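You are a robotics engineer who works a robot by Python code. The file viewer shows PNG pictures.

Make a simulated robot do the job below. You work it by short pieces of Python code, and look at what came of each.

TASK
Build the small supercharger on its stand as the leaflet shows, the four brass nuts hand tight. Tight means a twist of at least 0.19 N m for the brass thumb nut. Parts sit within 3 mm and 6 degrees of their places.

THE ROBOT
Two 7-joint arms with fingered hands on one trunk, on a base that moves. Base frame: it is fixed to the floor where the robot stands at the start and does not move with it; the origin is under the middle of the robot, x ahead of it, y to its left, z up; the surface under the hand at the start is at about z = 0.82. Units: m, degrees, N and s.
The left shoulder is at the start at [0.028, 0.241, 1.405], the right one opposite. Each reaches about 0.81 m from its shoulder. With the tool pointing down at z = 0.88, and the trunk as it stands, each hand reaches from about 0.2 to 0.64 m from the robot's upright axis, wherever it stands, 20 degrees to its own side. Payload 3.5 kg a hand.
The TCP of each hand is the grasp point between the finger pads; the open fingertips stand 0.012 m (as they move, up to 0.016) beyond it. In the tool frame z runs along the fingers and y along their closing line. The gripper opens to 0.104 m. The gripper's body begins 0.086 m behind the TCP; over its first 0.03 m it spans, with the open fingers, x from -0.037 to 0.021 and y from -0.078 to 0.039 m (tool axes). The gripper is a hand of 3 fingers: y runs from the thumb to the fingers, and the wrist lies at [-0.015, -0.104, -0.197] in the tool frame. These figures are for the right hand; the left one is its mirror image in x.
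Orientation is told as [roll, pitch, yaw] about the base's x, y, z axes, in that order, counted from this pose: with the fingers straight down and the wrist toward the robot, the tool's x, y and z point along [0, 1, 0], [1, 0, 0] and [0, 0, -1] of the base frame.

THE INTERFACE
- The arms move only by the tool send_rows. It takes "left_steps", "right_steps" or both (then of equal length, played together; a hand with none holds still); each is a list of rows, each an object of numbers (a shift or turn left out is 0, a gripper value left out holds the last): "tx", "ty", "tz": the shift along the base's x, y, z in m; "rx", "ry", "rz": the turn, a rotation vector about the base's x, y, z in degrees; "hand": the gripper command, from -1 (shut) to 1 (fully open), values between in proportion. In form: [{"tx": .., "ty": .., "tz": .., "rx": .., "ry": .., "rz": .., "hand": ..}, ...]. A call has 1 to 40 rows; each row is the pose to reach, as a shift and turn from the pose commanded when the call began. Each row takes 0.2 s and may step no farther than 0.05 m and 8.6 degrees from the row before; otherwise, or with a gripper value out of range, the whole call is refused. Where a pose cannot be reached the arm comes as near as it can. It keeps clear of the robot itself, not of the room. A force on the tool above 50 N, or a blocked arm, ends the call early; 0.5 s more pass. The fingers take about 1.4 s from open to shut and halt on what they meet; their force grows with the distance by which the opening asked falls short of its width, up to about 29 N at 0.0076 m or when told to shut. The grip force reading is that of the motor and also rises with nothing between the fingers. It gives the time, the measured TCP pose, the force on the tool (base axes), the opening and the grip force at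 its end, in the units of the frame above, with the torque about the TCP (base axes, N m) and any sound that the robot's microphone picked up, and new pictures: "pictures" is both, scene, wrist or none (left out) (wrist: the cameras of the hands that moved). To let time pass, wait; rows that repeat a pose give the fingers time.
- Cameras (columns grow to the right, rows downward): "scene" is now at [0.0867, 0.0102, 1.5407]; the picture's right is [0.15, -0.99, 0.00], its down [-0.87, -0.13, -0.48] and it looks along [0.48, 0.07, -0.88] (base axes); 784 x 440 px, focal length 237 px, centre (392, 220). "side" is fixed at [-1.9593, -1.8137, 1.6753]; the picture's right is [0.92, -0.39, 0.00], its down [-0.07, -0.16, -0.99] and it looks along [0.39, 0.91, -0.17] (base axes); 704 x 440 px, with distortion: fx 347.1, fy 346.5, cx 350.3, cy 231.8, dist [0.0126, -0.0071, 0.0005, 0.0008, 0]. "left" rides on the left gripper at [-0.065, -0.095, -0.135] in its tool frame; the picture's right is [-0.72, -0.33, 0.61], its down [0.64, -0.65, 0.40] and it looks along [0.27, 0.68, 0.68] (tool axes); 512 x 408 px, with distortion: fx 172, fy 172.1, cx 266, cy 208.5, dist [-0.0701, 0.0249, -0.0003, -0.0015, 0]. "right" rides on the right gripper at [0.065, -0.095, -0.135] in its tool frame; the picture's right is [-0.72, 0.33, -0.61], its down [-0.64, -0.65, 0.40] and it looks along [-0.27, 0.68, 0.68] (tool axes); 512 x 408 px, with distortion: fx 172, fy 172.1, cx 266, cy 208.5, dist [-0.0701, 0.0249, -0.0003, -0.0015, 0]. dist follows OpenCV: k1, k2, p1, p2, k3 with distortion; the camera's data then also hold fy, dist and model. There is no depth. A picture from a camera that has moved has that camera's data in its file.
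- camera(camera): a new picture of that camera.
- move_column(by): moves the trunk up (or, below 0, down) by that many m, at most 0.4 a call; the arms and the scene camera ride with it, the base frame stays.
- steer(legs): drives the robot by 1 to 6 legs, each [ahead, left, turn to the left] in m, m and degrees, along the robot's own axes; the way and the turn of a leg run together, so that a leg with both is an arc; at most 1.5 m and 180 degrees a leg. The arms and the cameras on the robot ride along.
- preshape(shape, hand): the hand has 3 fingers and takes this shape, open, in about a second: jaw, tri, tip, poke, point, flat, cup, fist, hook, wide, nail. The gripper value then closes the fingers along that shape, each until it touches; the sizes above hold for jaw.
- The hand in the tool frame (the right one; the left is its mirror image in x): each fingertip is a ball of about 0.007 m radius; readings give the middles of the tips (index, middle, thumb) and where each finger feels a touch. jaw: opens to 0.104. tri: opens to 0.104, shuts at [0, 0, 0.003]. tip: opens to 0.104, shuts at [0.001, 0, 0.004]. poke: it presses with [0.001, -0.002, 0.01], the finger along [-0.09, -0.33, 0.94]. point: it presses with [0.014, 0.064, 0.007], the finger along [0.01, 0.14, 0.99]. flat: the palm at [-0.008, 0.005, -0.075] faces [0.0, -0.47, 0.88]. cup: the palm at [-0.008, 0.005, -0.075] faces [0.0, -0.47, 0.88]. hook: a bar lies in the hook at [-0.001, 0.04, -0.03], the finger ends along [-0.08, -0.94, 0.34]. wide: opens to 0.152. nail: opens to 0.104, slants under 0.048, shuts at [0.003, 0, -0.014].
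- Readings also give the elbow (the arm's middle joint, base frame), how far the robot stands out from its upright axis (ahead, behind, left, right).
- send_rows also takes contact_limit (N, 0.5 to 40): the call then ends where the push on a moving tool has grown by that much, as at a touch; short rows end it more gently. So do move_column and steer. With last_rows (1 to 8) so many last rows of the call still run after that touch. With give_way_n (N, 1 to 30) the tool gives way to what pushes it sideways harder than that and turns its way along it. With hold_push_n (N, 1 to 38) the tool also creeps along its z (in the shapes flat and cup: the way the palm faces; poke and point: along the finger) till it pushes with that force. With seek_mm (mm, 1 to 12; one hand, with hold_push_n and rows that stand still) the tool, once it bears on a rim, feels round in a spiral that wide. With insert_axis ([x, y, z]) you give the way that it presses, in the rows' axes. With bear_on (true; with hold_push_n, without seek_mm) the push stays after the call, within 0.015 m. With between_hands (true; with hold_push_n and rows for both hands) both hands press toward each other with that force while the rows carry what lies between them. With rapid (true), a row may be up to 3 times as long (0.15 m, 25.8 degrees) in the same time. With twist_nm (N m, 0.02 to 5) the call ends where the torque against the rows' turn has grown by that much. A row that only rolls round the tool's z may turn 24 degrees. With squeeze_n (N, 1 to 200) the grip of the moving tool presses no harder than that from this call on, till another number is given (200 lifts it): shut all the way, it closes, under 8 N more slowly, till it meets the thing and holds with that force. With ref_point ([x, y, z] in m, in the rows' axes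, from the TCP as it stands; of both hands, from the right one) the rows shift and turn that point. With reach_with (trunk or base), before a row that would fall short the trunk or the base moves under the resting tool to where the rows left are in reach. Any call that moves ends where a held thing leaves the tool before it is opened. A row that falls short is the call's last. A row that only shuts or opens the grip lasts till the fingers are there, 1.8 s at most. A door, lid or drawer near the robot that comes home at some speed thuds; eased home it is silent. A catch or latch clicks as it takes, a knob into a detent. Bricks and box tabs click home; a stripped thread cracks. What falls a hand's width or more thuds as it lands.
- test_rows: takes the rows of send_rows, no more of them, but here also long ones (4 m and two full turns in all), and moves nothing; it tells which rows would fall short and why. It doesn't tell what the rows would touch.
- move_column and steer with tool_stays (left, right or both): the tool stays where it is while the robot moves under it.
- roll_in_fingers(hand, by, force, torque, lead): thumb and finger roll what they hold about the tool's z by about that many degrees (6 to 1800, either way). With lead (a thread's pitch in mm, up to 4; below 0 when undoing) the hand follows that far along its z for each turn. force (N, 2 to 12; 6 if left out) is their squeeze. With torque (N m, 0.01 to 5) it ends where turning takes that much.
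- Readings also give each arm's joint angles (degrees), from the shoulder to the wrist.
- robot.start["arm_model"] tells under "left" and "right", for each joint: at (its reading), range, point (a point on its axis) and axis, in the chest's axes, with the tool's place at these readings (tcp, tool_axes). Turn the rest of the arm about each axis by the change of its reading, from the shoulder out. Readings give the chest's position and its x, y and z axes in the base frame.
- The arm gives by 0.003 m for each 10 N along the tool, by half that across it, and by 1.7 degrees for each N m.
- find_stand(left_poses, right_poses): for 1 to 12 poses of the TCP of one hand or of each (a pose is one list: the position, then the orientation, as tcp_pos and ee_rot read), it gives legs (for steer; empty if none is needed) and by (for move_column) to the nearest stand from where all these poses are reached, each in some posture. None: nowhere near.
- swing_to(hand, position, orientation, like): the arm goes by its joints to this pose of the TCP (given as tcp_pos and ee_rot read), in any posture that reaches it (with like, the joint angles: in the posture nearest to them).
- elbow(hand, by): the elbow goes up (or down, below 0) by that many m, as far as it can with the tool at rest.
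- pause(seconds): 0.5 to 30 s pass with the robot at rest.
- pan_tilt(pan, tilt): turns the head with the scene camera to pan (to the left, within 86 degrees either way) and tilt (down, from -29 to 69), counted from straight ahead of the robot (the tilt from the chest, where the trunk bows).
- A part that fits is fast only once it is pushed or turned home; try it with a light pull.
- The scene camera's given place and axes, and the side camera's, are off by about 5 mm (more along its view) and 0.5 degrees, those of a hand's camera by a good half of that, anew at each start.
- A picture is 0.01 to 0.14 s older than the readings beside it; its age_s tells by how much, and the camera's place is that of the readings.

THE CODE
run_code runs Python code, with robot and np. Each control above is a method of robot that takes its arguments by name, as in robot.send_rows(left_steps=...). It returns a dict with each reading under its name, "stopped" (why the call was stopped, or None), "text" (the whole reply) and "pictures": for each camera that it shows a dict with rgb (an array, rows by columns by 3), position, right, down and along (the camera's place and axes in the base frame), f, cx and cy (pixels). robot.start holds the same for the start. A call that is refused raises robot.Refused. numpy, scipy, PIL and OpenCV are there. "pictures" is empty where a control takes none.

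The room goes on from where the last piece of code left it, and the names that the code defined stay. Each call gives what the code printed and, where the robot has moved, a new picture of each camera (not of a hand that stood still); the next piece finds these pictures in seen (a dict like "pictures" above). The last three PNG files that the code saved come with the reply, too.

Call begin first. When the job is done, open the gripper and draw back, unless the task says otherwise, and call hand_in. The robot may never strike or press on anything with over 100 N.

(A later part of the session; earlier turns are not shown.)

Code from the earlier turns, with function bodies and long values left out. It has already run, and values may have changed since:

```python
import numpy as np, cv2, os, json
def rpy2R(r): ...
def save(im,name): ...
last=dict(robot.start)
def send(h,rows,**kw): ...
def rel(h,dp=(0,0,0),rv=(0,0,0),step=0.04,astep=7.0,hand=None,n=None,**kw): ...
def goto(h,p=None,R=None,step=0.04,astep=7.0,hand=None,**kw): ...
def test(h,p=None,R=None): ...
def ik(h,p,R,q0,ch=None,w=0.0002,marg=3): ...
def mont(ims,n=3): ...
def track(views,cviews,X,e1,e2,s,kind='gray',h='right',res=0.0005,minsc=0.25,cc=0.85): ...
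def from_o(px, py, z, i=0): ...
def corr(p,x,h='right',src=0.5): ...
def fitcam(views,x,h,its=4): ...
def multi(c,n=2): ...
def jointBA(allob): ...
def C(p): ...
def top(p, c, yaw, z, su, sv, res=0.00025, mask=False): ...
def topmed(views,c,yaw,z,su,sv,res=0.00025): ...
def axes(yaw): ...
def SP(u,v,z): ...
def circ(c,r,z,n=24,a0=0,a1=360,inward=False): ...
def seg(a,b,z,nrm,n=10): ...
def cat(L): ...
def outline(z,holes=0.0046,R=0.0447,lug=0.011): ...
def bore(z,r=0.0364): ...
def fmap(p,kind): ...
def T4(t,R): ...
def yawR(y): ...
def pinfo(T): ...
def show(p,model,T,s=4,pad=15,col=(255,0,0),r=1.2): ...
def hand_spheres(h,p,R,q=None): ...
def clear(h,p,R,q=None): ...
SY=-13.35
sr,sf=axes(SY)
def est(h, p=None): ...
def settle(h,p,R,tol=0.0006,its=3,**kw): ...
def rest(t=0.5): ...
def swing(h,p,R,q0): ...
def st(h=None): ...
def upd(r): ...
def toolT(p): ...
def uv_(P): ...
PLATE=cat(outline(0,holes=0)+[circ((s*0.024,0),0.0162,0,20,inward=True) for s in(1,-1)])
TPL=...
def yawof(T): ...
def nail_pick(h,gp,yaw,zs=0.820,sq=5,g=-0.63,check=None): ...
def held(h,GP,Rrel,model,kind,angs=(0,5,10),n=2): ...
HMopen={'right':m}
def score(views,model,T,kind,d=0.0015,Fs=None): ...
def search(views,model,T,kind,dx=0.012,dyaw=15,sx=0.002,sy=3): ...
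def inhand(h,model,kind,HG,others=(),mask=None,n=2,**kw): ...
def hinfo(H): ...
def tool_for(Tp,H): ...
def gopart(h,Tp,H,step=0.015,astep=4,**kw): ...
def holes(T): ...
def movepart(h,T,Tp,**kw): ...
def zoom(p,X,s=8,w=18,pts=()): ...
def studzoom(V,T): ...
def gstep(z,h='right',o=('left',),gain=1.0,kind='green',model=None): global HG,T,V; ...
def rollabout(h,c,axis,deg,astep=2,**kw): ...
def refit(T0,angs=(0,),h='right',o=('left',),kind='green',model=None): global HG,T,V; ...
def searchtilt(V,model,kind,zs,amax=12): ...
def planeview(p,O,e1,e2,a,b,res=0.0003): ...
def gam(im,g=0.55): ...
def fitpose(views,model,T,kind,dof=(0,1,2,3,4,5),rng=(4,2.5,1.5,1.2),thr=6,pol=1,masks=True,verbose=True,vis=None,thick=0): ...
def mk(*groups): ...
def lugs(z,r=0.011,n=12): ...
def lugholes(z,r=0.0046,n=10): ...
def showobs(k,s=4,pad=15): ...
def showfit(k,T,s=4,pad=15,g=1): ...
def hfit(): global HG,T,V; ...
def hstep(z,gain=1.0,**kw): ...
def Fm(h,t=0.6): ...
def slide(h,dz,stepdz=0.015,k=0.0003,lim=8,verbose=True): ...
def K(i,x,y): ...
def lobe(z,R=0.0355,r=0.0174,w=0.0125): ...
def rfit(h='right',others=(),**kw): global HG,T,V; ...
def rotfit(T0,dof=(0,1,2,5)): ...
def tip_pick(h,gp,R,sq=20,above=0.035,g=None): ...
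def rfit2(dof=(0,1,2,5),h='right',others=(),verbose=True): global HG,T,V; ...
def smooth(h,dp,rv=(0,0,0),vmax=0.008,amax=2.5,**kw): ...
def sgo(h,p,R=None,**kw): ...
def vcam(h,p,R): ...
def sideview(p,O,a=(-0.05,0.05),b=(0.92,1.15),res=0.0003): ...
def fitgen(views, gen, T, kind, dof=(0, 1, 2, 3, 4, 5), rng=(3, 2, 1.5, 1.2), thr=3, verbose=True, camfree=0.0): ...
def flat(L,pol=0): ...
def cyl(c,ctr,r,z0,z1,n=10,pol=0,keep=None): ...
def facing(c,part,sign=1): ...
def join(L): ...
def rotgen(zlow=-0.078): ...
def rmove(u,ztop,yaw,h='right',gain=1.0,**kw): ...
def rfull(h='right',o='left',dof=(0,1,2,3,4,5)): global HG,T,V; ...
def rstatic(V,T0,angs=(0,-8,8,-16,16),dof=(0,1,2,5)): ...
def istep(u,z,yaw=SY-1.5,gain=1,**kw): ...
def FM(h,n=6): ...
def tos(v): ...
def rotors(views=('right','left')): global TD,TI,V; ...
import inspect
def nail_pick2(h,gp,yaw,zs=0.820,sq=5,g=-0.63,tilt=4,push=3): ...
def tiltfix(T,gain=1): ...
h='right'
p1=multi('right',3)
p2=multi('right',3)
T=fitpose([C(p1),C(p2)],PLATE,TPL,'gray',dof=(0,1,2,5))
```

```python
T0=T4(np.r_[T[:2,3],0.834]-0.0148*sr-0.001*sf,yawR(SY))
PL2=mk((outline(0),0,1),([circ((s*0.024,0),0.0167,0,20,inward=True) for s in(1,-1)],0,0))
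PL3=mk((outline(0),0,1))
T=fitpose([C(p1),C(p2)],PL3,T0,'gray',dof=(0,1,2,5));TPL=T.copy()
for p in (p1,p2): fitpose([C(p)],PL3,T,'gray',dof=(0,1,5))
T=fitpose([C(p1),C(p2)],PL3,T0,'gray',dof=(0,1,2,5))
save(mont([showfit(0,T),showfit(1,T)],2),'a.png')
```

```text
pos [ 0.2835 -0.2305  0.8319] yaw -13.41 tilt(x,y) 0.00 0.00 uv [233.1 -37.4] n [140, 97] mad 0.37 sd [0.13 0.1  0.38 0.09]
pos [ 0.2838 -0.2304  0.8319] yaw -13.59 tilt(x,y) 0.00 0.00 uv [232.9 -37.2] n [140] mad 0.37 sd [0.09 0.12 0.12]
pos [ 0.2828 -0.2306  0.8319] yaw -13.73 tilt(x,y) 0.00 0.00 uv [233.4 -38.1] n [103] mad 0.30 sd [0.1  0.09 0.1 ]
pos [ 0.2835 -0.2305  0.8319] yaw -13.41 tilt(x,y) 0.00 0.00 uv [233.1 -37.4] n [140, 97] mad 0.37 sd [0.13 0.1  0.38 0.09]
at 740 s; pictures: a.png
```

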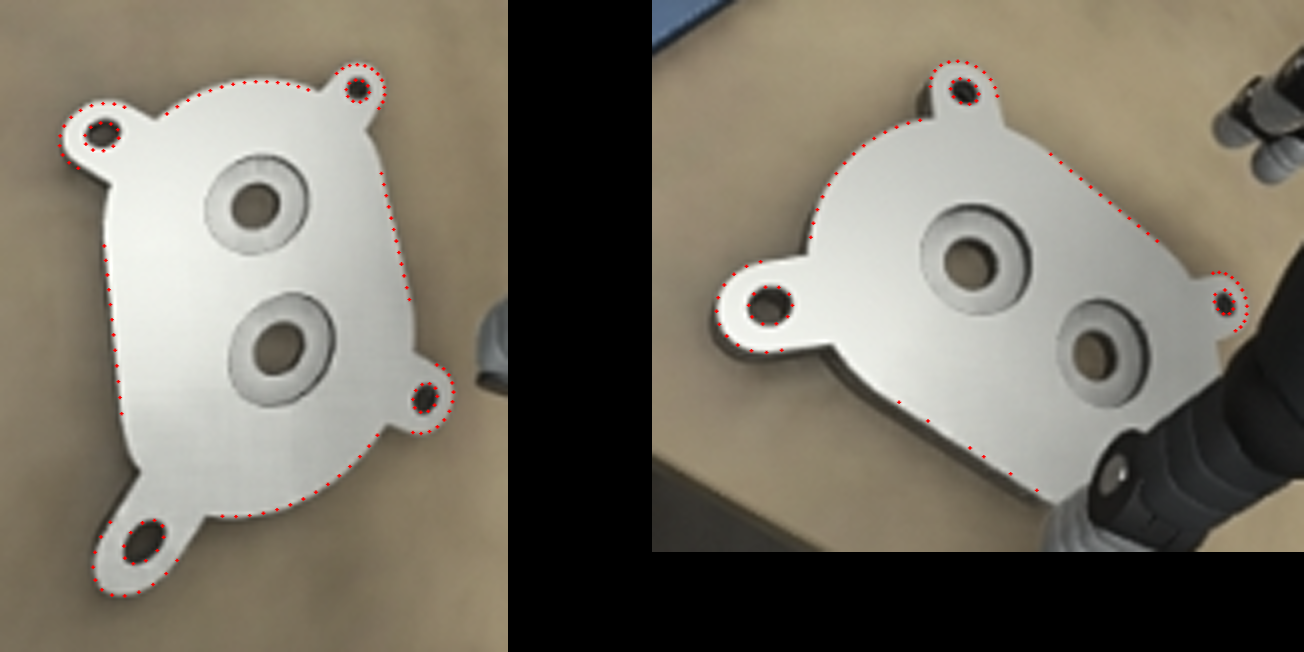

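```python
TPL=T4([0.2832,-0.2305,0.8325],yawR(-13.5))
Rg=rpy2R([0,0,-13.5]);pg=TPL[:3,3]+TPL[:3,:3]@[-0.008,0,0];pg[2]=0.8325
goto(h,pg+[0,0,0.025],Rg,step=0.015);settle(h,pg+[0,0,0.018],Rg,tol=0.0008,its=3,step=0.008)
F0,M0=FM(h,2)
rel(h,[0,0,-0.015],step=0.004,contact_limit=4);st(h)
e=settle(h,pg,Rg,its=3,contact_limit=4);print(e);st(h)
send(h,[{'hand':-1}]*3,squeeze_n=20);st(h);print(last['right_fingertips'])
rel(h,[0,0,0.015],step=0.004);F1,M1=FM(h,2);print(F1-F0,M1-M0);st(h)
HP_,T,V=inhand(h,PL3,'gray',np.linalg.inv(T4(pg,Rg))@TPL,mask=HMopen[h]);print(hinfo(HP_))
save(showfit(0,T),'a.png')
```

```text
goto err [-0.0021  0.0011 -0.0022] [ 0.3  0.  -0.1]
right [0.2855, -0.2239, 0.8355] [-0.1, -0.1, -13.9] F [0.1, -0.4, 0.2] Fm None M [0.02, 0.0, -0.02] w 0.0991 g 0.0 touch None q [37, 43, -108, 103, -12, -70, 120] stop None
(array([ 0.0004, -0.0001,  0.0011]), array([-0.2861,  0.008 , -0.1153]))
right [0.2847, -0.2221, 0.8328] [0.2, 0.1, -13.5] F [0.2, -0.3, -0.2] Fm None M [0.0, -0.03, 0.0] w 0.0991 g 0.0 touch None q [37, 43, -108, 102, -12, -69, 120] stop None
right [0.2848, -0.222, 0.8326] [0.3, 0.0, -13.4] F [0.8, 0.4, -0.2] Fm [0.47, -0.12, -0.16] M [-0.02, -0.06, 0.04] w 0.0846 g 20.4 touch [[0.0058, 0.0437, 0.0047], [-0.0113, 0.0441, 0.0033], [-0.0006, -0.0452, 0.0003]] q [37, 43, -108, 102, -12, -69, 120] stop None
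[[0.0061, 0.0477, 0.0046], [-0.0111, 0.049, 0.0036], [-0.0004, -0.0501, 0.003]]
[-0.1   0.06 -4.  ] [ 0.03 -0.03  0.01]
right [0.2836, -0.2218, 0.8493] [-0.2, 0.2, -13.6] F [0.1, 0.4, -4.5] Fm [-0.18, -0.04, -3.98] M [0.02, -0.01, 0.03] w 0.0851 g 20.4 touch [[0.0063, 0.0436, 0.0041], [-0.0111, 0.0436, 0.0037], [-0.0017, -0.0457, 0.0017]] q [39, 44, -109, 106, -11, -71, 120] stop None
pos [ 0.281  -0.2309  0.8479] yaw -13.46 tilt(x,y) 0.19 -4.13 uv [234.  -39.7] n [77] mad 0.23 sd [0.12 0.11 0.15 0.21 0.15 0.07]
inhand t [-9.  -1.   0.9] rot [ 0.95  4.14 -0.13]
at 750 s; pictures: scene, right, side, a.png
```

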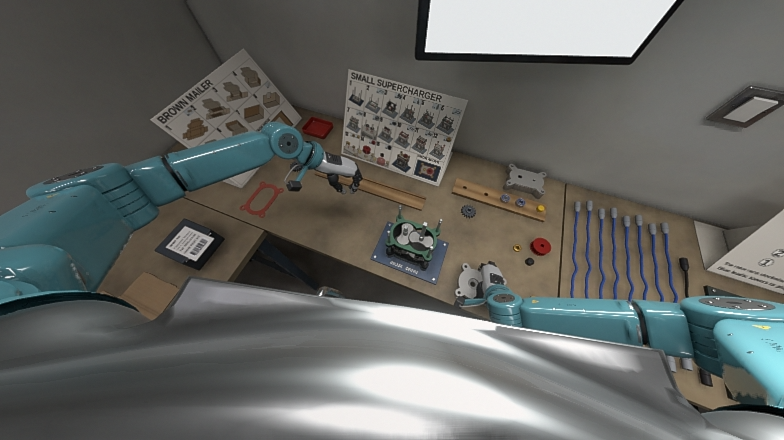

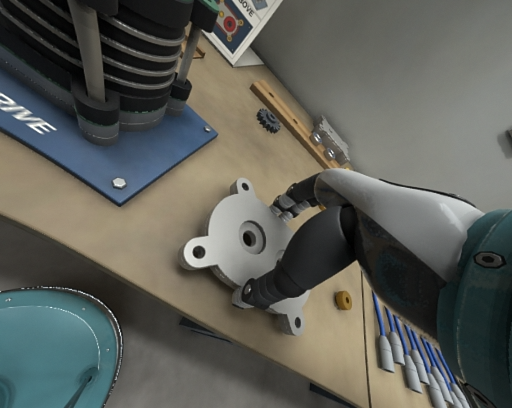

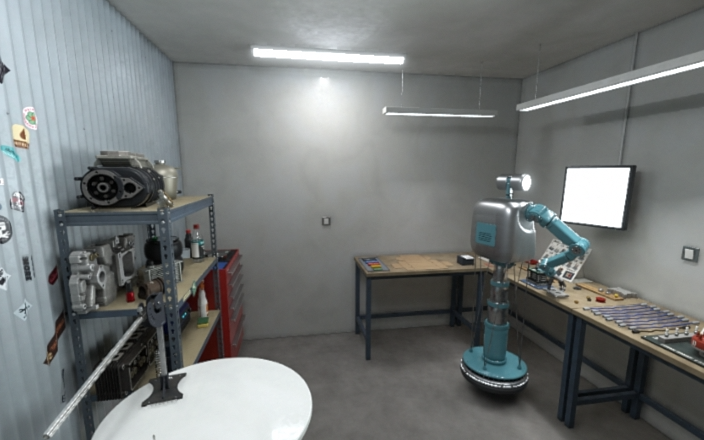

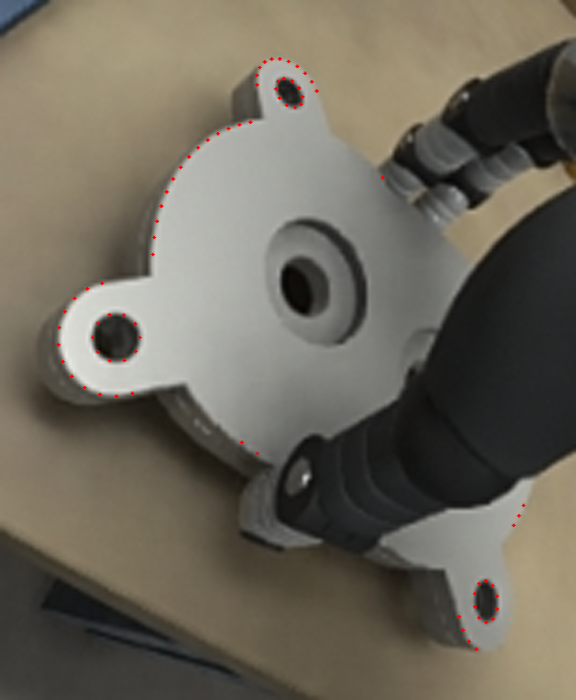

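```python
for i in range(3):
    rest(2);HP_,T,V=inhand(h,PL3,'gray',HP_,mask=HMopen[h],verbose=False);print(last['time'],hinfo(HP_),last['right_touch'],last['right_mean force'])
```

```text
752.4 inhand t [-9.  -1.   0.9] rot [ 0.99  4.2  -0.17] [[0.0061, 0.0439, 0.0043], [-0.0116, 0.0438, 0.0045], [-0.0007, -0.046, 0.0014]] [-0.05, 0.13, -4.1]
754.4 inhand t [-8.8 -0.6  1.1] rot [0.86 4.08 0.16] [[0.0069, 0.0445, 0.0047], [-0.011, 0.0445, 0.0039], [0.0, -0.0451, 0.0011]] [-0.07, 0.09, -4.16]
756.4 inhand t [-8.9 -0.9  1.1] rot [0.73 4.11 0.04] [[0.006, 0.0435, 0.0048], [-0.0113, 0.0427, 0.0041], [-0.0002, -0.0461, 0.0001]] [0.09, 0.06, -3.97]
at 756 s; pictures: scene, side
```

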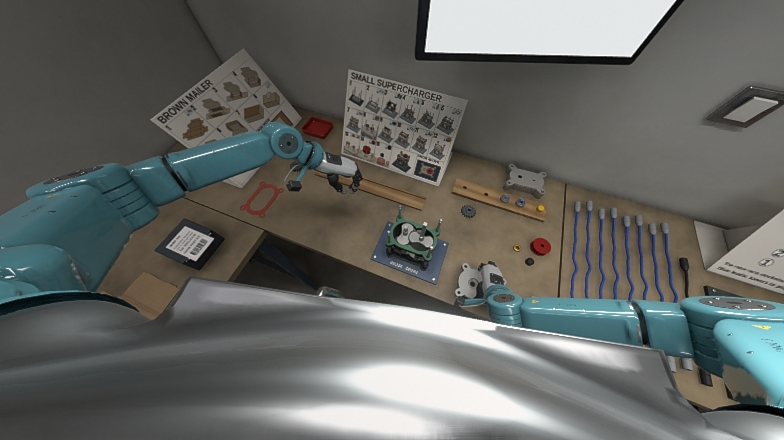

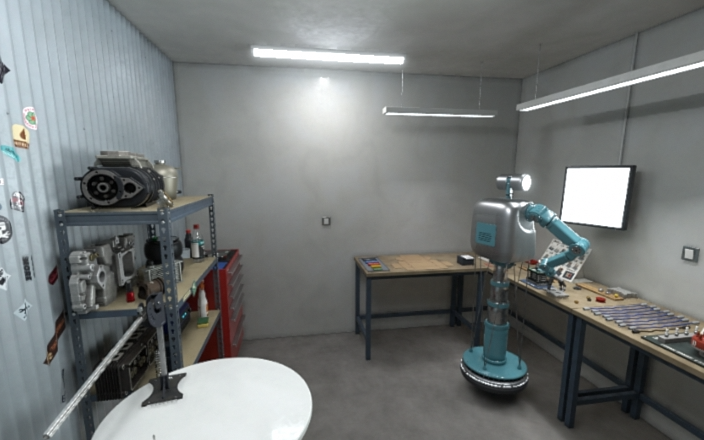

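```python
way=[T4([0.30,-0.235,0.93],yawR(SY)),T4([0.36,-0.215,1.055],yawR(SY)),T4(SP(0,0,1.055),yawR(SY))]
q=last['right_joint angles']
for Tp in way+[T4(SP(0,0,0.945),yawR(SY))]:
    p_,R_=tool_for(Tp,HP_);q,e=ik(h,p_,R_,q);print(q.round(),round(e,4),clear(h,p_,R_,q),test(h,p_,R_)[:150].split('\n')[0])
for Tp in way:
    p_,R_=tool_for(Tp,HP_);sgo(h,p_,R_,vmax=0.012);st(h)
    if last['stopped']: break
def pstep(z,h,o,model,kind,gain=1.0,yawgain=1.0,move=True,**kw):
    global HP_,T,V
    if move:
        Tp=T4(SP(0,0,z),yawR(SY+(1-yawgain)*(yawof(T)-SY)));Tp[:2,3]=T[:2,3]+gain*(Tp[:2,3]-T[:2,3])
        movepart(h,T,Tp,step=0.003,astep=1,**kw)
    HP_,T,V=inhand(h,model,kind,HP_,others=o,mask=HMopen[h]);print(hinfo(HP_),holes(T),last[h+'_wrist_force'],last[h+'_moment'])
pk=dict(h='right',o=('left',),model=PL3,kind='gray')
pstep(0,move=False,**pk)
save(mont([showfit(0,T),showfit(1,T)],2),'a.png')
```

```text
[  47.   50. -107.  122.   -2.  -83.  110.] 0.0 {'studs': (0.112, 9), 'leaf': (0.353, 2), 'drive': (0.154, 9)} every row is in reach
[ 62.  50. -96. 133.  20. -93.  99.] 0.0 {'studs': (0.137, 0), 'leaf': (0.342, 2), 'drive': (0.159, 1)} every row is in reach
[  61.    9.  -93.  107.   24. -108.  104.] 0.0 {'studs': (0.077, 0), 'leaf': (0.325, 2), 'drive': (0.049, 1)} every row is in reach
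[  53.    7. -101.   92.   16.  -93.  107.] 0.0 {'studs': (0.024, 3), 'leaf': (0.275, 2), 'drive': (0.009, 4)} every row is in reach
right [0.3029, -0.2245, 0.9285] [-4.2, -0.6, -13.3] F [0.5, -0.2, -4.1] Fm None M [0.02, -0.02, 0.01] w 0.0836 g 19.6 touch [[0.0061, 0.043, 0.0043], [-0.0109, 0.0433, 0.0038], [-0.0004, -0.0454, 0.0009]] q [46, 49, -107, 122, -2, -83, 110] stop None
right [0.363, -0.2085, 1.0573] [-4.0, -1.0, -13.2] F [0.0, -0.8, -4.9] Fm None M [0.02, 0.0, -0.01] w 0.0846 g 19.9 touch [[0.0067, 0.0441, 0.0038], [-0.0105, 0.0434, 0.0036], [-0.0008, -0.0449, 0.0013]] q [62, 51, -95, 133, 20, -93, 99] stop None
right [0.3773, -0.0044, 1.0555] [-4.2, -0.4, -13.4] F [-0.8, 0.2, -4.9] Fm None M [0.03, 0.01, 0.0] w 0.0833 g 20.0 touch [[0.0061, 0.0443, 0.0046], [-0.0109, 0.044, 0.0035], [0.0012, -0.0465, 0.001]] q [61, 9, -92, 107, 24, -108, 104] stop None
pos [ 0.3748 -0.0141  1.0533] yaw -14.13 tilt(x,y) -0.70 -3.27 uv [1.5 1.5] n [74, 101] mad 0.45 sd [0.18 0.19 0.13 0.11 0.16 0.15]
inhand t [-9.  -0.5  3.1] rot [0.61 7.48 0.8 ] [[1.0, 2.3, 58.8], [2.2, 2.3, 58.6], [2.0, 0.7, 51.8], [0.8, 0.7, 52.0]] [-0.8, 0.2, -4.9] [0.03, 0.01, 0.0]
at 767 s; pictures: scene, right, side, a.png
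```

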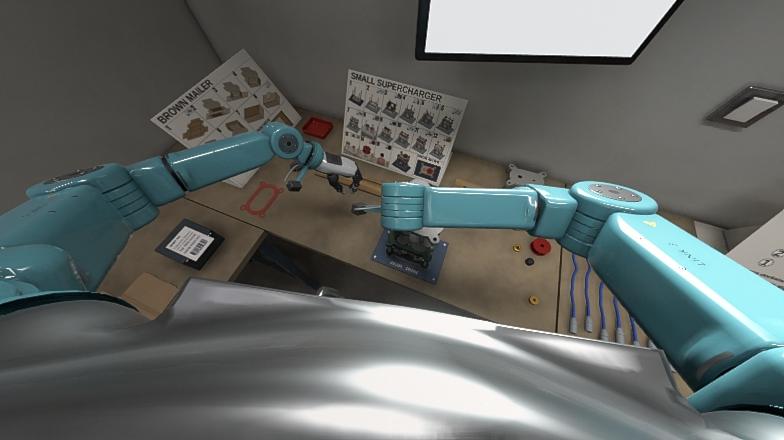

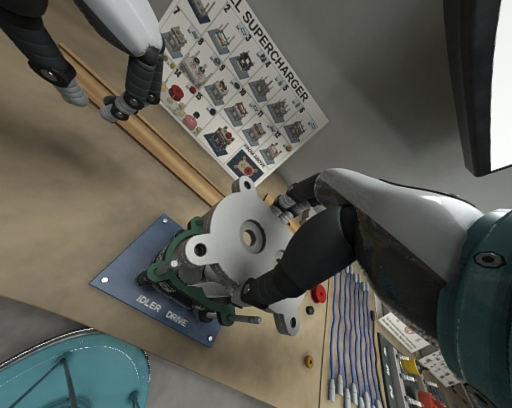

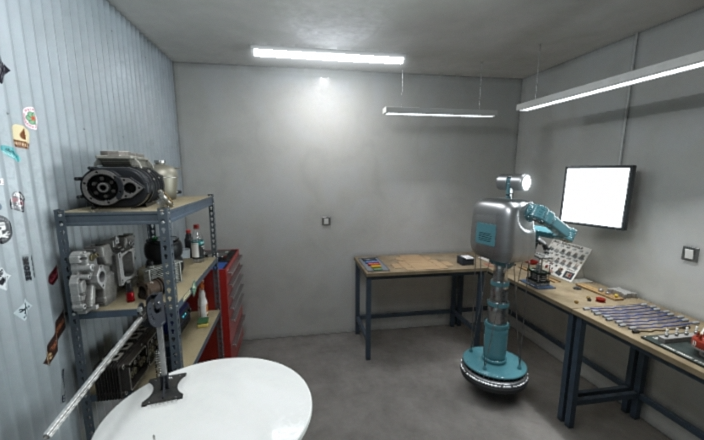

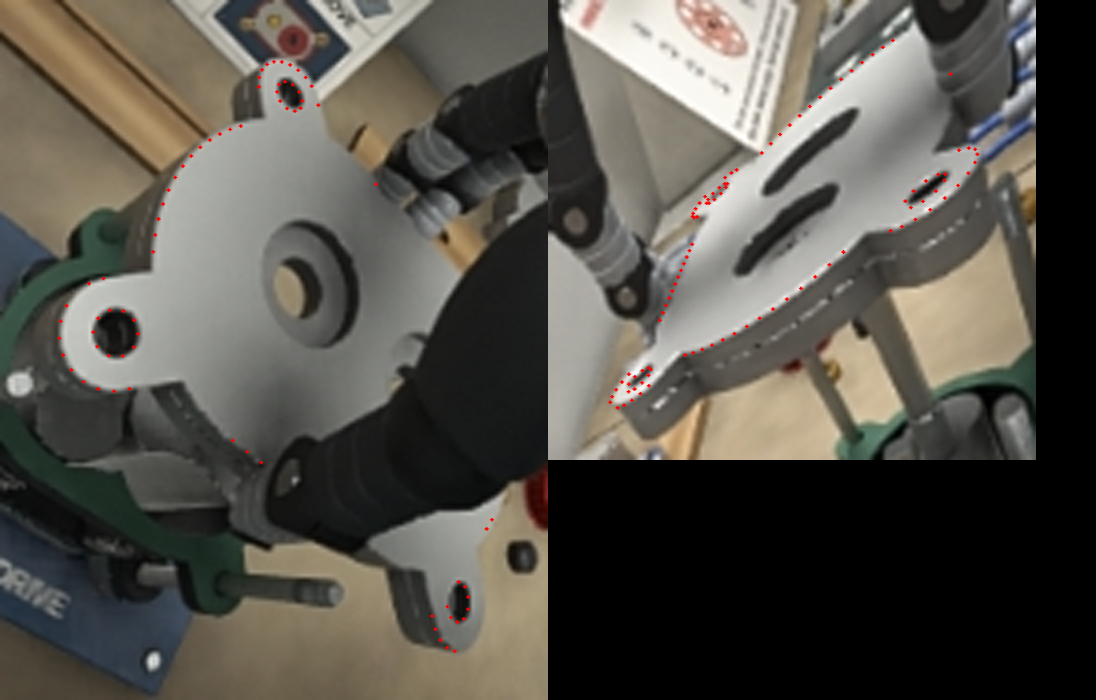

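```python
pstep(1.045,**pk)
pstep(1.041,gain=0.7,**pk)
pstep(1.032,gain=0.6,contact_limit=3,**pk)
if not last['stopped']:
    pstep(1.018,gain=0.6,contact_limit=3,**pk)
save(mont([showfit(0,T),showfit(1,T)],2),'a.png');save(studzoom(V,T),'b.png');st(h)
```

```text
pos [ 0.3734 -0.0118  1.0452] yaw -13.21 tilt(x,y) 0.52 0.16 uv [-0.4 -0.4] n [74, 101] mad 0.43 sd [0.18 0.13 0.12 0.1  0.17 0.15]
inhand t [-8.5 -1.4  1.5] rot [0.94 7.09 0.41] [[-0.3, -0.6, 47.3], [-0.5, -0.6, 46.6], [-0.5, -0.3, 47.2], [-0.3, -0.3, 47.9]] [0.3, 0.7, -4.1] [-0.01, -0.03, 0.01]
pos [ 0.3749 -0.0127  1.0403] yaw -13.19 tilt(x,y) -0.13 -0.51 uv [0.  1.3] n [76, 77] mad 0.37 sd [0.15 0.14 0.13 0.11 0.15 0.11]
inhand t [-8.5 -0.7  2.3] rot [0.85 7.57 0.28] [[0.2, 1.1, 42.8], [-0.1, 1.1, 42.8], [-0.1, 1.4, 41.7], [0.2, 1.4, 41.7]] [-0.2, 0.8, -3.7] [0.05, -0.02, -0.01]
pos [ 0.3729 -0.0104  1.0324] yaw -13.19 tilt(x,y) -0.07 0.46 uv [-1.7 -1.2] n [72, 109] mad 0.37 sd [0.15 0.13 0.13 0.1  0.14 0.12]
inhand t [-8.6 -1.4  1.3] rot [0.9  7.1  0.36] [[-1.6, -1.4, 33.8], [-1.8, -1.4, 34.1], [-1.8, -1.1, 34.9], [-1.6, -1.1, 34.7]] [-0.1, -0.3, -3.8] [0.06, 0.0, 0.0]
pos [ 0.3725 -0.0107  1.0179] yaw -13.24 tilt(x,y) -0.30 -0.12 uv [-1.3 -1.5] n [67, 105] mad 0.42 sd [0.17 0.17 0.15 0.11 0.18 0.14]
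inhand t [-8.3 -2.2  1.5] rot [0.83 7.73 0.45] [[-1.2, -1.6, 19.9], [-1.4, -1.6, 20.3], [-1.4, -1.4, 19.9], [-1.2, -1.4, 19.5]] [0.6, 1.1, -4.9] [0.01, 0.02, 0.01]
right [0.3767, -0.0027, 1.0186] [-7.6, -1.0, -12.8] F [0.6, 1.1, -4.9] Fm None M [0.01, 0.02, 0.01] w 0.0849 g 19.5 touch [[0.0071, 0.0443, 0.0038], [-0.0105, 0.0444, 0.0038], [0.0005, -0.0453, 0.0015]] q [59, 7, -97, 101, 22, -105, 104] stop None
at 772 s; pictures: scene, right, side, a.png, b.png
```

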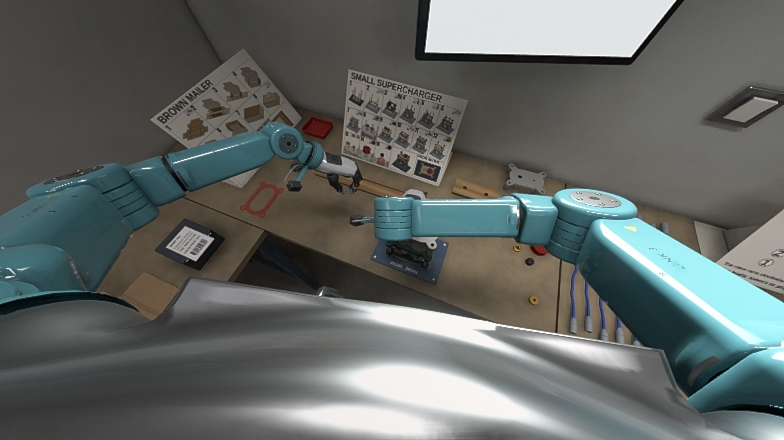

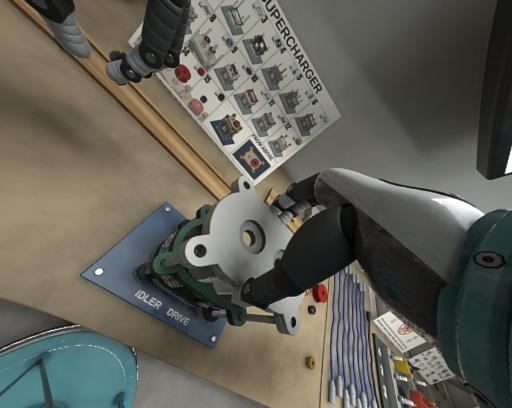

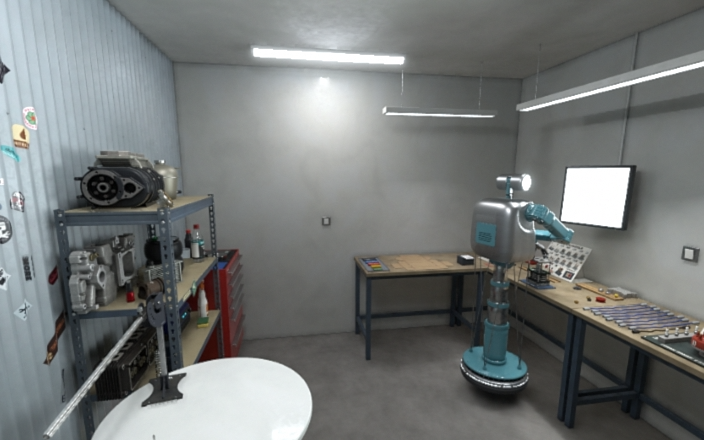

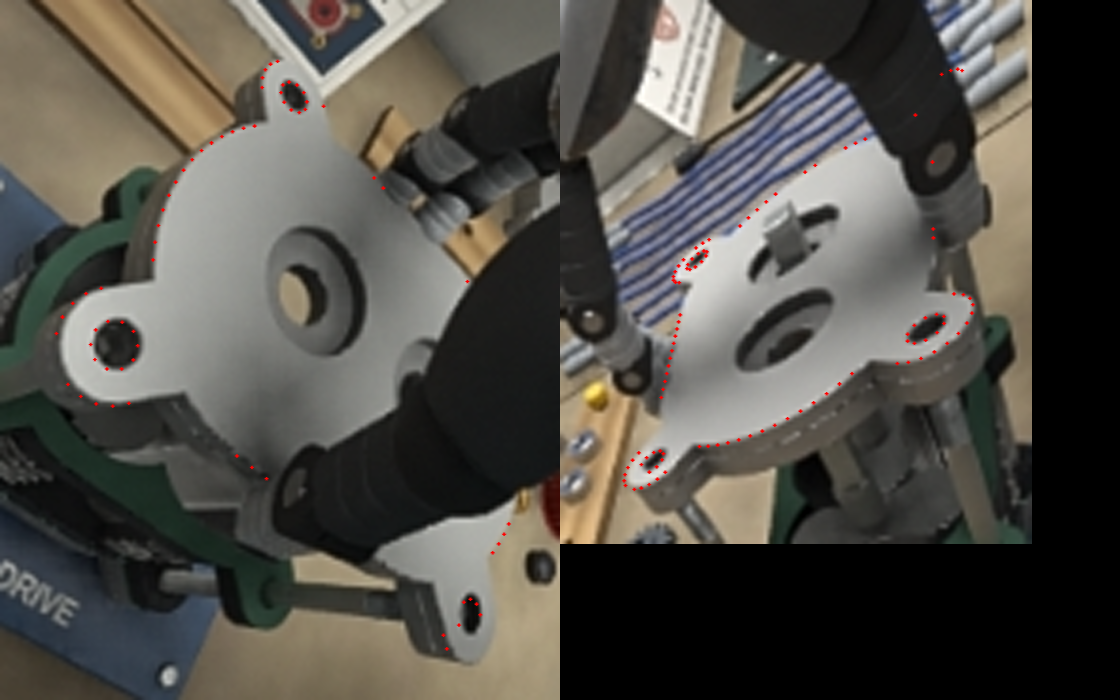

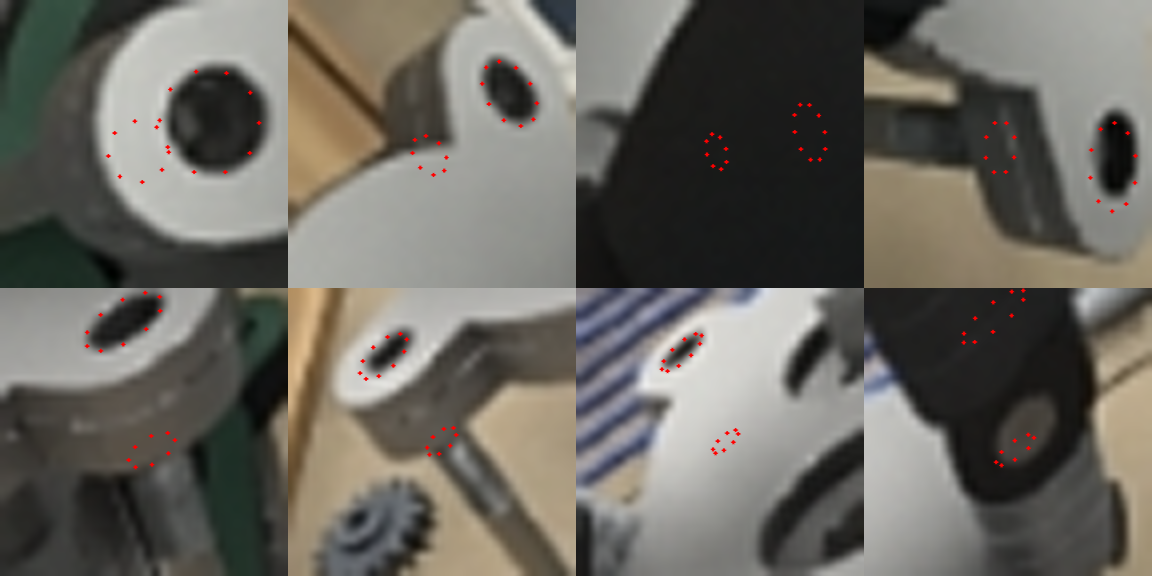

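```python
pstep(1.016,gain=0.8,**pk)
if np.linalg.norm(uv_(T[:3,3])[:2])>0.0009: pstep(1.015,gain=0.6,**pk)
pstep(1.005,gain=0.6,contact_limit=3,**pk)
print(FM(h,2))
save(mont([showfit(0,T),showfit(1,T)],2),'a.png');st(h)
```

```text
pos [ 0.3735 -0.0131  1.0153] yaw -13.45 tilt(x,y) 0.03 -0.41 uv [ 0.8 -0. ] n [75, 110] mad 0.38 sd [0.15 0.16 0.14 0.11 0.18 0.12]
inhand t [-8.3 -1.4  1.1] rot [0.63 8.04 0.08] [[0.7, 0.1, 17.8], [0.9, 0.1, 17.6], [0.9, -0.1, 16.8], [0.7, -0.1, 17.0]] [-0.4, -0.4, -4.8] [0.03, -0.02, -0.03]
pos [ 0.3733 -0.0124  1.0053] yaw -13.46 tilt(x,y) -0.28 -0.38 uv [ 0.1 -0.4] n [73, 97] mad 0.34 sd [0.11 0.12 0.12 0.09 0.13 0.09]
inhand t [-8.4 -1.5  2.2] rot [0.74 8.34 0.32] [[0.1, -0.3, 7.6], [0.2, -0.3, 7.9], [0.2, -0.5, 7.0], [0.1, -0.5, 6.8]] [-0.2, -0.3, -3.4] [0.04, -0.01, -0.01]
(array([ 0.07 ,  0.01 , -3.805]), array([ 0.025, -0.005, -0.02 ]))
right [0.3773, -0.0047, 1.0069] [-7.8, -0.9, -13.1] F [-0.4, -0.4, -3.6] Fm [0.23, 0.22, -3.56] M [0.02, 0.01, -0.04] w 0.0849 g 20.3 touch [[0.0072, 0.0444, 0.0043], [-0.0109, 0.0438, 0.0037], [0.0002, -0.0462, 0.0009]] q [58, 6, -97, 98, 21, -104, 103] stop None
at 774 s; pictures: scene, right, side, a.png
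```

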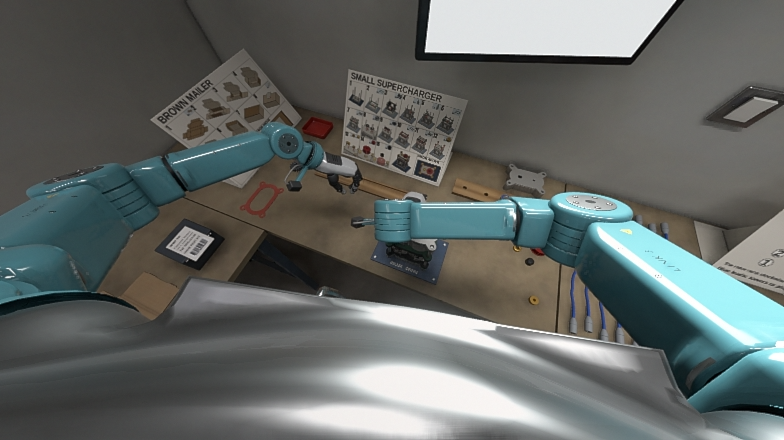

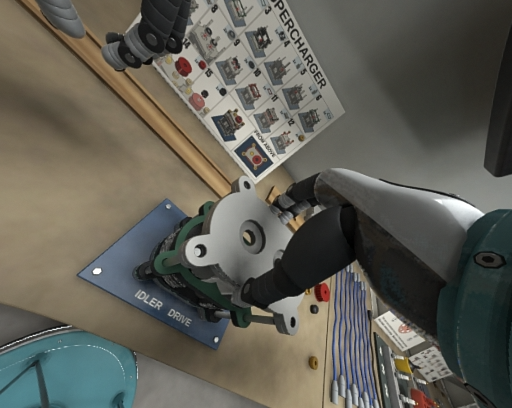

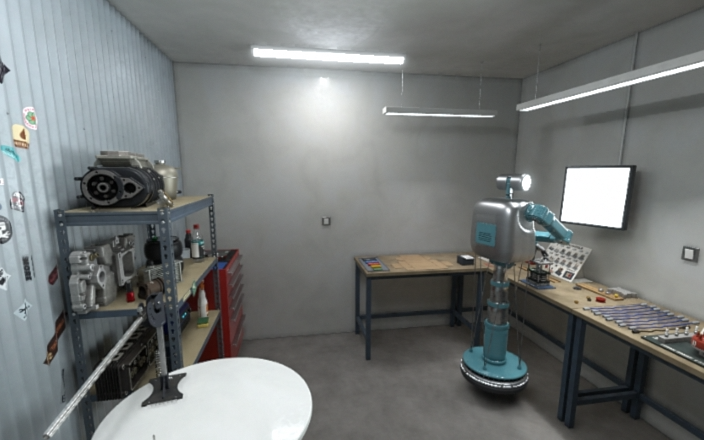

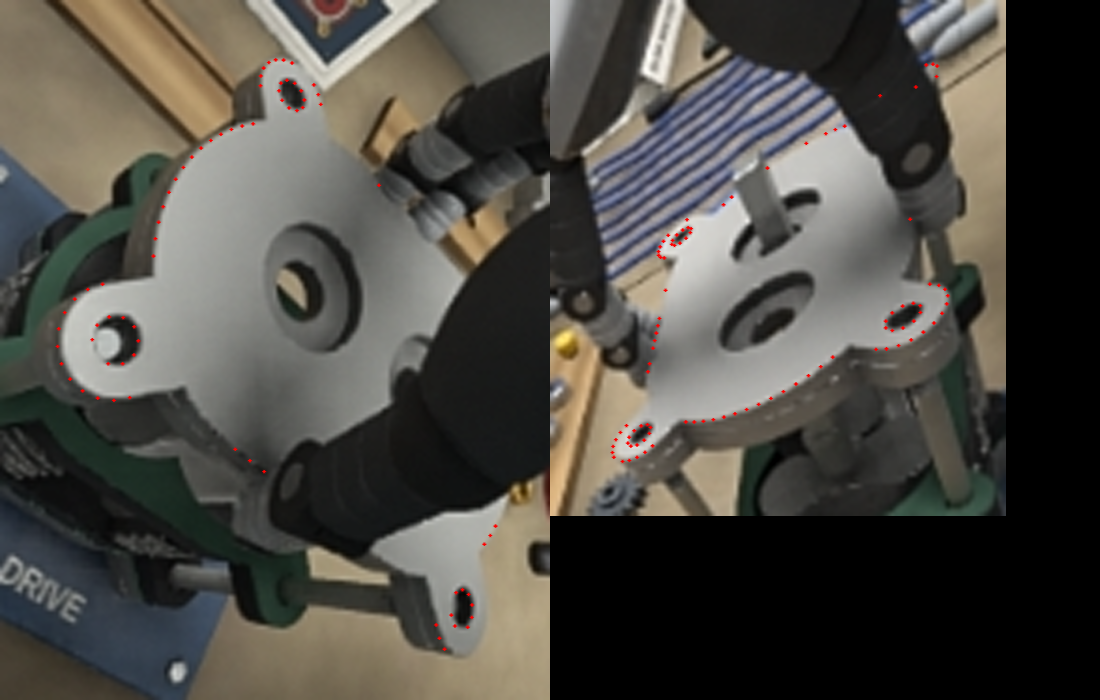

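```python
for z in (0.995,0.985,0.975,0.965,0.955,0.947):
    pstep(z,gain=0.4,yawgain=0,contact_limit=4,**pk)
    if last['stopped'] or np.degrees(np.arccos(T[2,2]))>2.5: break
print(FM(h,2))
save(mont([showfit(0,T),showfit(1,T)],2),'a.png');st(h)
```

```text
pos [ 0.3747 -0.0132  0.996 ] yaw -13.56 tilt(x,y) -0.06 0.25 uv [0.6 1.1] n [71, 90] mad 0.48 sd [0.19 0.22 0.21 0.19 0.24 0.16]
inhand t [-8.3 -1.3  1.9] rot [0.8 7.7 0.4] [[0.4, 1.3, -2.3], [0.7, 1.3, -2.2], [0.7, 0.9, -1.7], [0.4, 0.9, -1.9]] [0.1, 0.2, -3.1] [0.06, 0.07, -0.02]
pos [ 0.3733 -0.0122  0.9842] yaw -13.46 tilt(x,y) 0.11 -0.87 uv [-0.  -0.5] n [66, 98] mad 0.35 sd [0.15 0.16 0.16 0.12 0.17 0.13]
inhand t [-8.5 -1.5  1.6] rot [0.72 8.96 0.25] [[-0.1, -0.3, -12.8], [0.1, -0.4, -13.2], [0.0, -0.6, -14.9], [-0.1, -0.6, -14.4]] [0.9, -0.4, -4.5] [-0.02, -0.03, -0.02]
pos [ 0.3737 -0.0125  0.975 ] yaw -13.26 tilt(x,y) -0.20 -0.40 uv [0.1 0.1] n [68, 94] mad 0.46 sd [0.17 0.24 0.27 0.18 0.26 0.15]
inhand t [-8.8 -1.2  2.4] rot [0.75 9.3  0.23] [[0.2, -0.0, -22.6], [0.1, -0.0, -22.5], [0.1, 0.2, -23.3], [0.2, 0.2, -23.5]] [0.4, -0.4, -4.0] [-0.01, -0.01, -0.05]
pos [ 0.373  -0.0111  0.9662] yaw -13.66 tilt(x,y) -0.06 -0.36 uv [-1.1 -1. ] n [55, 94] mad 0.35 sd [0.17 0.16 0.19 0.13 0.2  0.13]
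inhand t [-8.5 -2.3  1.1] rot [0.92 9.5  0.51] [[-1.3, -0.7, -31.4], [-0.8, -0.7, -31.4], [-0.8, -1.3, -32.2], [-1.3, -1.3, -32.1]] [0.2, -0.9, -4.0] [-0.02, -0.01, -0.1]
pos [ 0.3737 -0.0124  0.9549] yaw -13.40 tilt(x,y) 0.22 -0.69 uv [0. 0.] n [65, 79] mad 0.41 sd [0.16 0.18 0.21 0.15 0.22 0.13]
inhand t [-8.2 -1.6  1.8] rot [ 0.98 10.38  0.2 ] [[-0.0, 0.1, -42.2], [0.0, 0.1, -42.8], [0.0, -0.0, -44.1], [-0.0, -0.0, -43.5]] [0.1, 0.6, -3.5] [0.03, 0.01, -0.07]
>> stopped in row 3 (right hand): the force on the tool changed by as much as was asked; the commanded pose now lies on the row's line, as far along as the tool got
STOPPED: stopped in row 3 (right hand): the force on the tool changed by as much as was asked; the commanded pose now lies on the row's line, as far along as the tool got
pos [ 0.3743 -0.0122  0.9473] yaw -13.59 tilt(x,y) 0.26 -0.35 uv [-0.3  0.6] n [62, 76] mad 0.34 sd [0.16 0.18 0.2  0.15 0.21 0.12]
inhand t [-8.8 -3.6  8.8] rot [ 1.83 10.14  0.29] [[-0.5, 0.8, -50.1], [-0.1, 0.8, -50.6], [-0.1, 0.3, -51.2], [-0.5, 0.3, -50.7]] [-0.4, 0.0, 1.6] [0.03, 0.06, -0.01]
(array([-5.56 , -3.525, 15.805]), array([-0.105, -0.105, -0.055]))
right [0.3778, -0.0079, 0.9569] [-10.0, -1.3, -13.5] F [-0.6, -9.3, 14.8] Fm [-4.55, -3.24, 18.12] M [-0.44, -0.07, -0.16] w 0.0 g 19.2 touch None q [54, 4, -100, 88, 18, -98, 104] stop None
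at 784 s; pictures: scene, right, side, a.png
```

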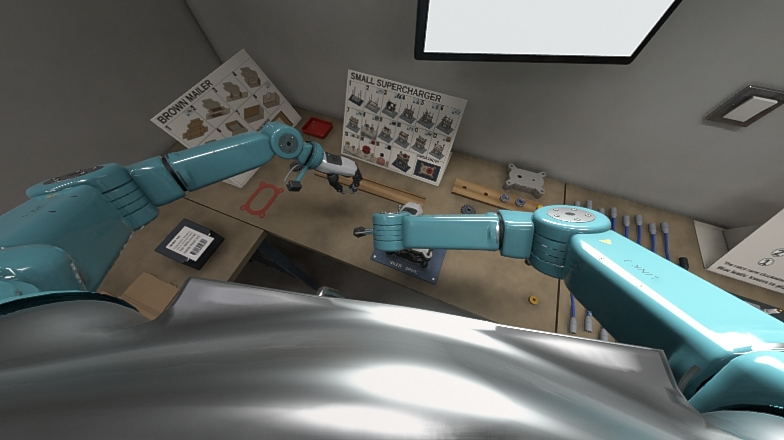

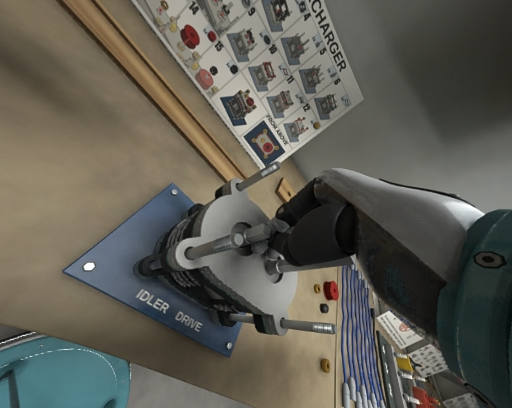

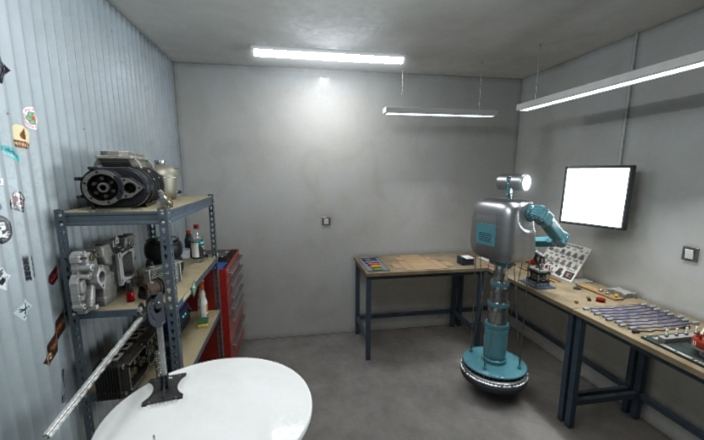

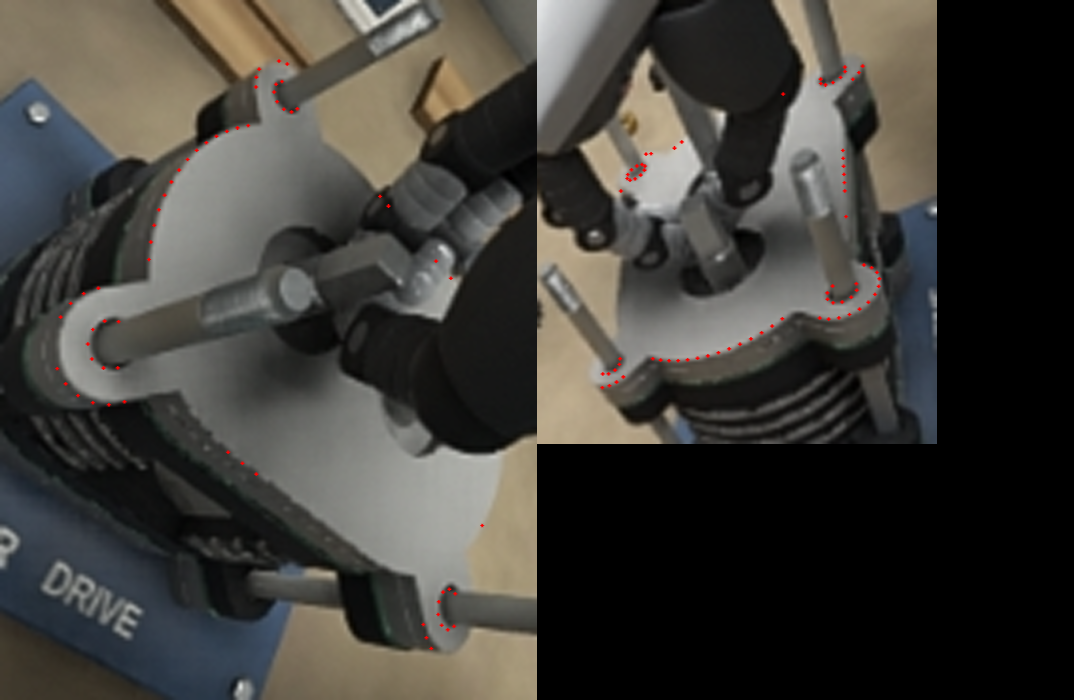

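```python
rel(h,[0,0,0.007],step=0.003);print(FM(h,1),last['right_fingertips']);st(h)
rel(h,[0,0,0.025],step=0.005,contact_limit=5);st(h)
if not last['stopped']:
    rel(h,[0,0.002,0.06],step=0.01,contact_limit=5);st(h)
    goto(h,SP(0.09,0.05,1.06),[0,10,-10],step=0.025)
    send(h,[{'hand':-0.85}])
pr=multi('right',3);pl=multi('left',3)
T=fitpose([C(pr),C(pl)],PL3,T4(SP(0,0,0.946),yawR(SY)),'gray')
save(mont([zoom(C(pr),SP(0,0,0.96),6,75),zoom(C(pl),SP(0,0,0.96),6,75)],2),'a.png')
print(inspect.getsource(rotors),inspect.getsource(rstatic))
```

```text
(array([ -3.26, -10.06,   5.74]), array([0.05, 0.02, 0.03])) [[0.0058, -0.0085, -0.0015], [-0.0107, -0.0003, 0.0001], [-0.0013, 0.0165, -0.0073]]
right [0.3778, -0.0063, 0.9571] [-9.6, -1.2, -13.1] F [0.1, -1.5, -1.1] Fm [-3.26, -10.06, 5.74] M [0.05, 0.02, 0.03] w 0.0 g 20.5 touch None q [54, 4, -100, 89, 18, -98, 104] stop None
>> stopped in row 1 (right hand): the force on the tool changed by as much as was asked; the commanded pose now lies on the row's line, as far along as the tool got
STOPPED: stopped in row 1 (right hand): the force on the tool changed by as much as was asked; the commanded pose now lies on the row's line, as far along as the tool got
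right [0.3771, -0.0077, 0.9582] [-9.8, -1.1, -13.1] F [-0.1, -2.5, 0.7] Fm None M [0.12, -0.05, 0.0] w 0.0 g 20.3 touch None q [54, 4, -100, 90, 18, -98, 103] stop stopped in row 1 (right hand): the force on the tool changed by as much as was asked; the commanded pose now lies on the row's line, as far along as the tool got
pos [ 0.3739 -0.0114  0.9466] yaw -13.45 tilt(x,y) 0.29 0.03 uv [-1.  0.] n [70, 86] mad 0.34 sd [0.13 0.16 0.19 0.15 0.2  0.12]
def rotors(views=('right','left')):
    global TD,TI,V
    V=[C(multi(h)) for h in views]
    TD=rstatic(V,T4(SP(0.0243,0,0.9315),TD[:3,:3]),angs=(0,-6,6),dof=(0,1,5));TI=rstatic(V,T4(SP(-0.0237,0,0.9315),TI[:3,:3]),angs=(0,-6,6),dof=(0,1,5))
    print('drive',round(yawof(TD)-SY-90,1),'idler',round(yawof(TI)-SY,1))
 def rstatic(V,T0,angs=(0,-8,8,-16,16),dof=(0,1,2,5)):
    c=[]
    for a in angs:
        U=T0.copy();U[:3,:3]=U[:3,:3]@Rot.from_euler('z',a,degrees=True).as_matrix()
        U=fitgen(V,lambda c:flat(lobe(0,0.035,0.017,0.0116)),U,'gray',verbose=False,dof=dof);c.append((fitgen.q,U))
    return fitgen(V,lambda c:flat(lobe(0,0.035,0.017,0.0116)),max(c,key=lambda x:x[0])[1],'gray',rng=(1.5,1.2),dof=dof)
at 786 s; pictures: scene, side, a.png
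```

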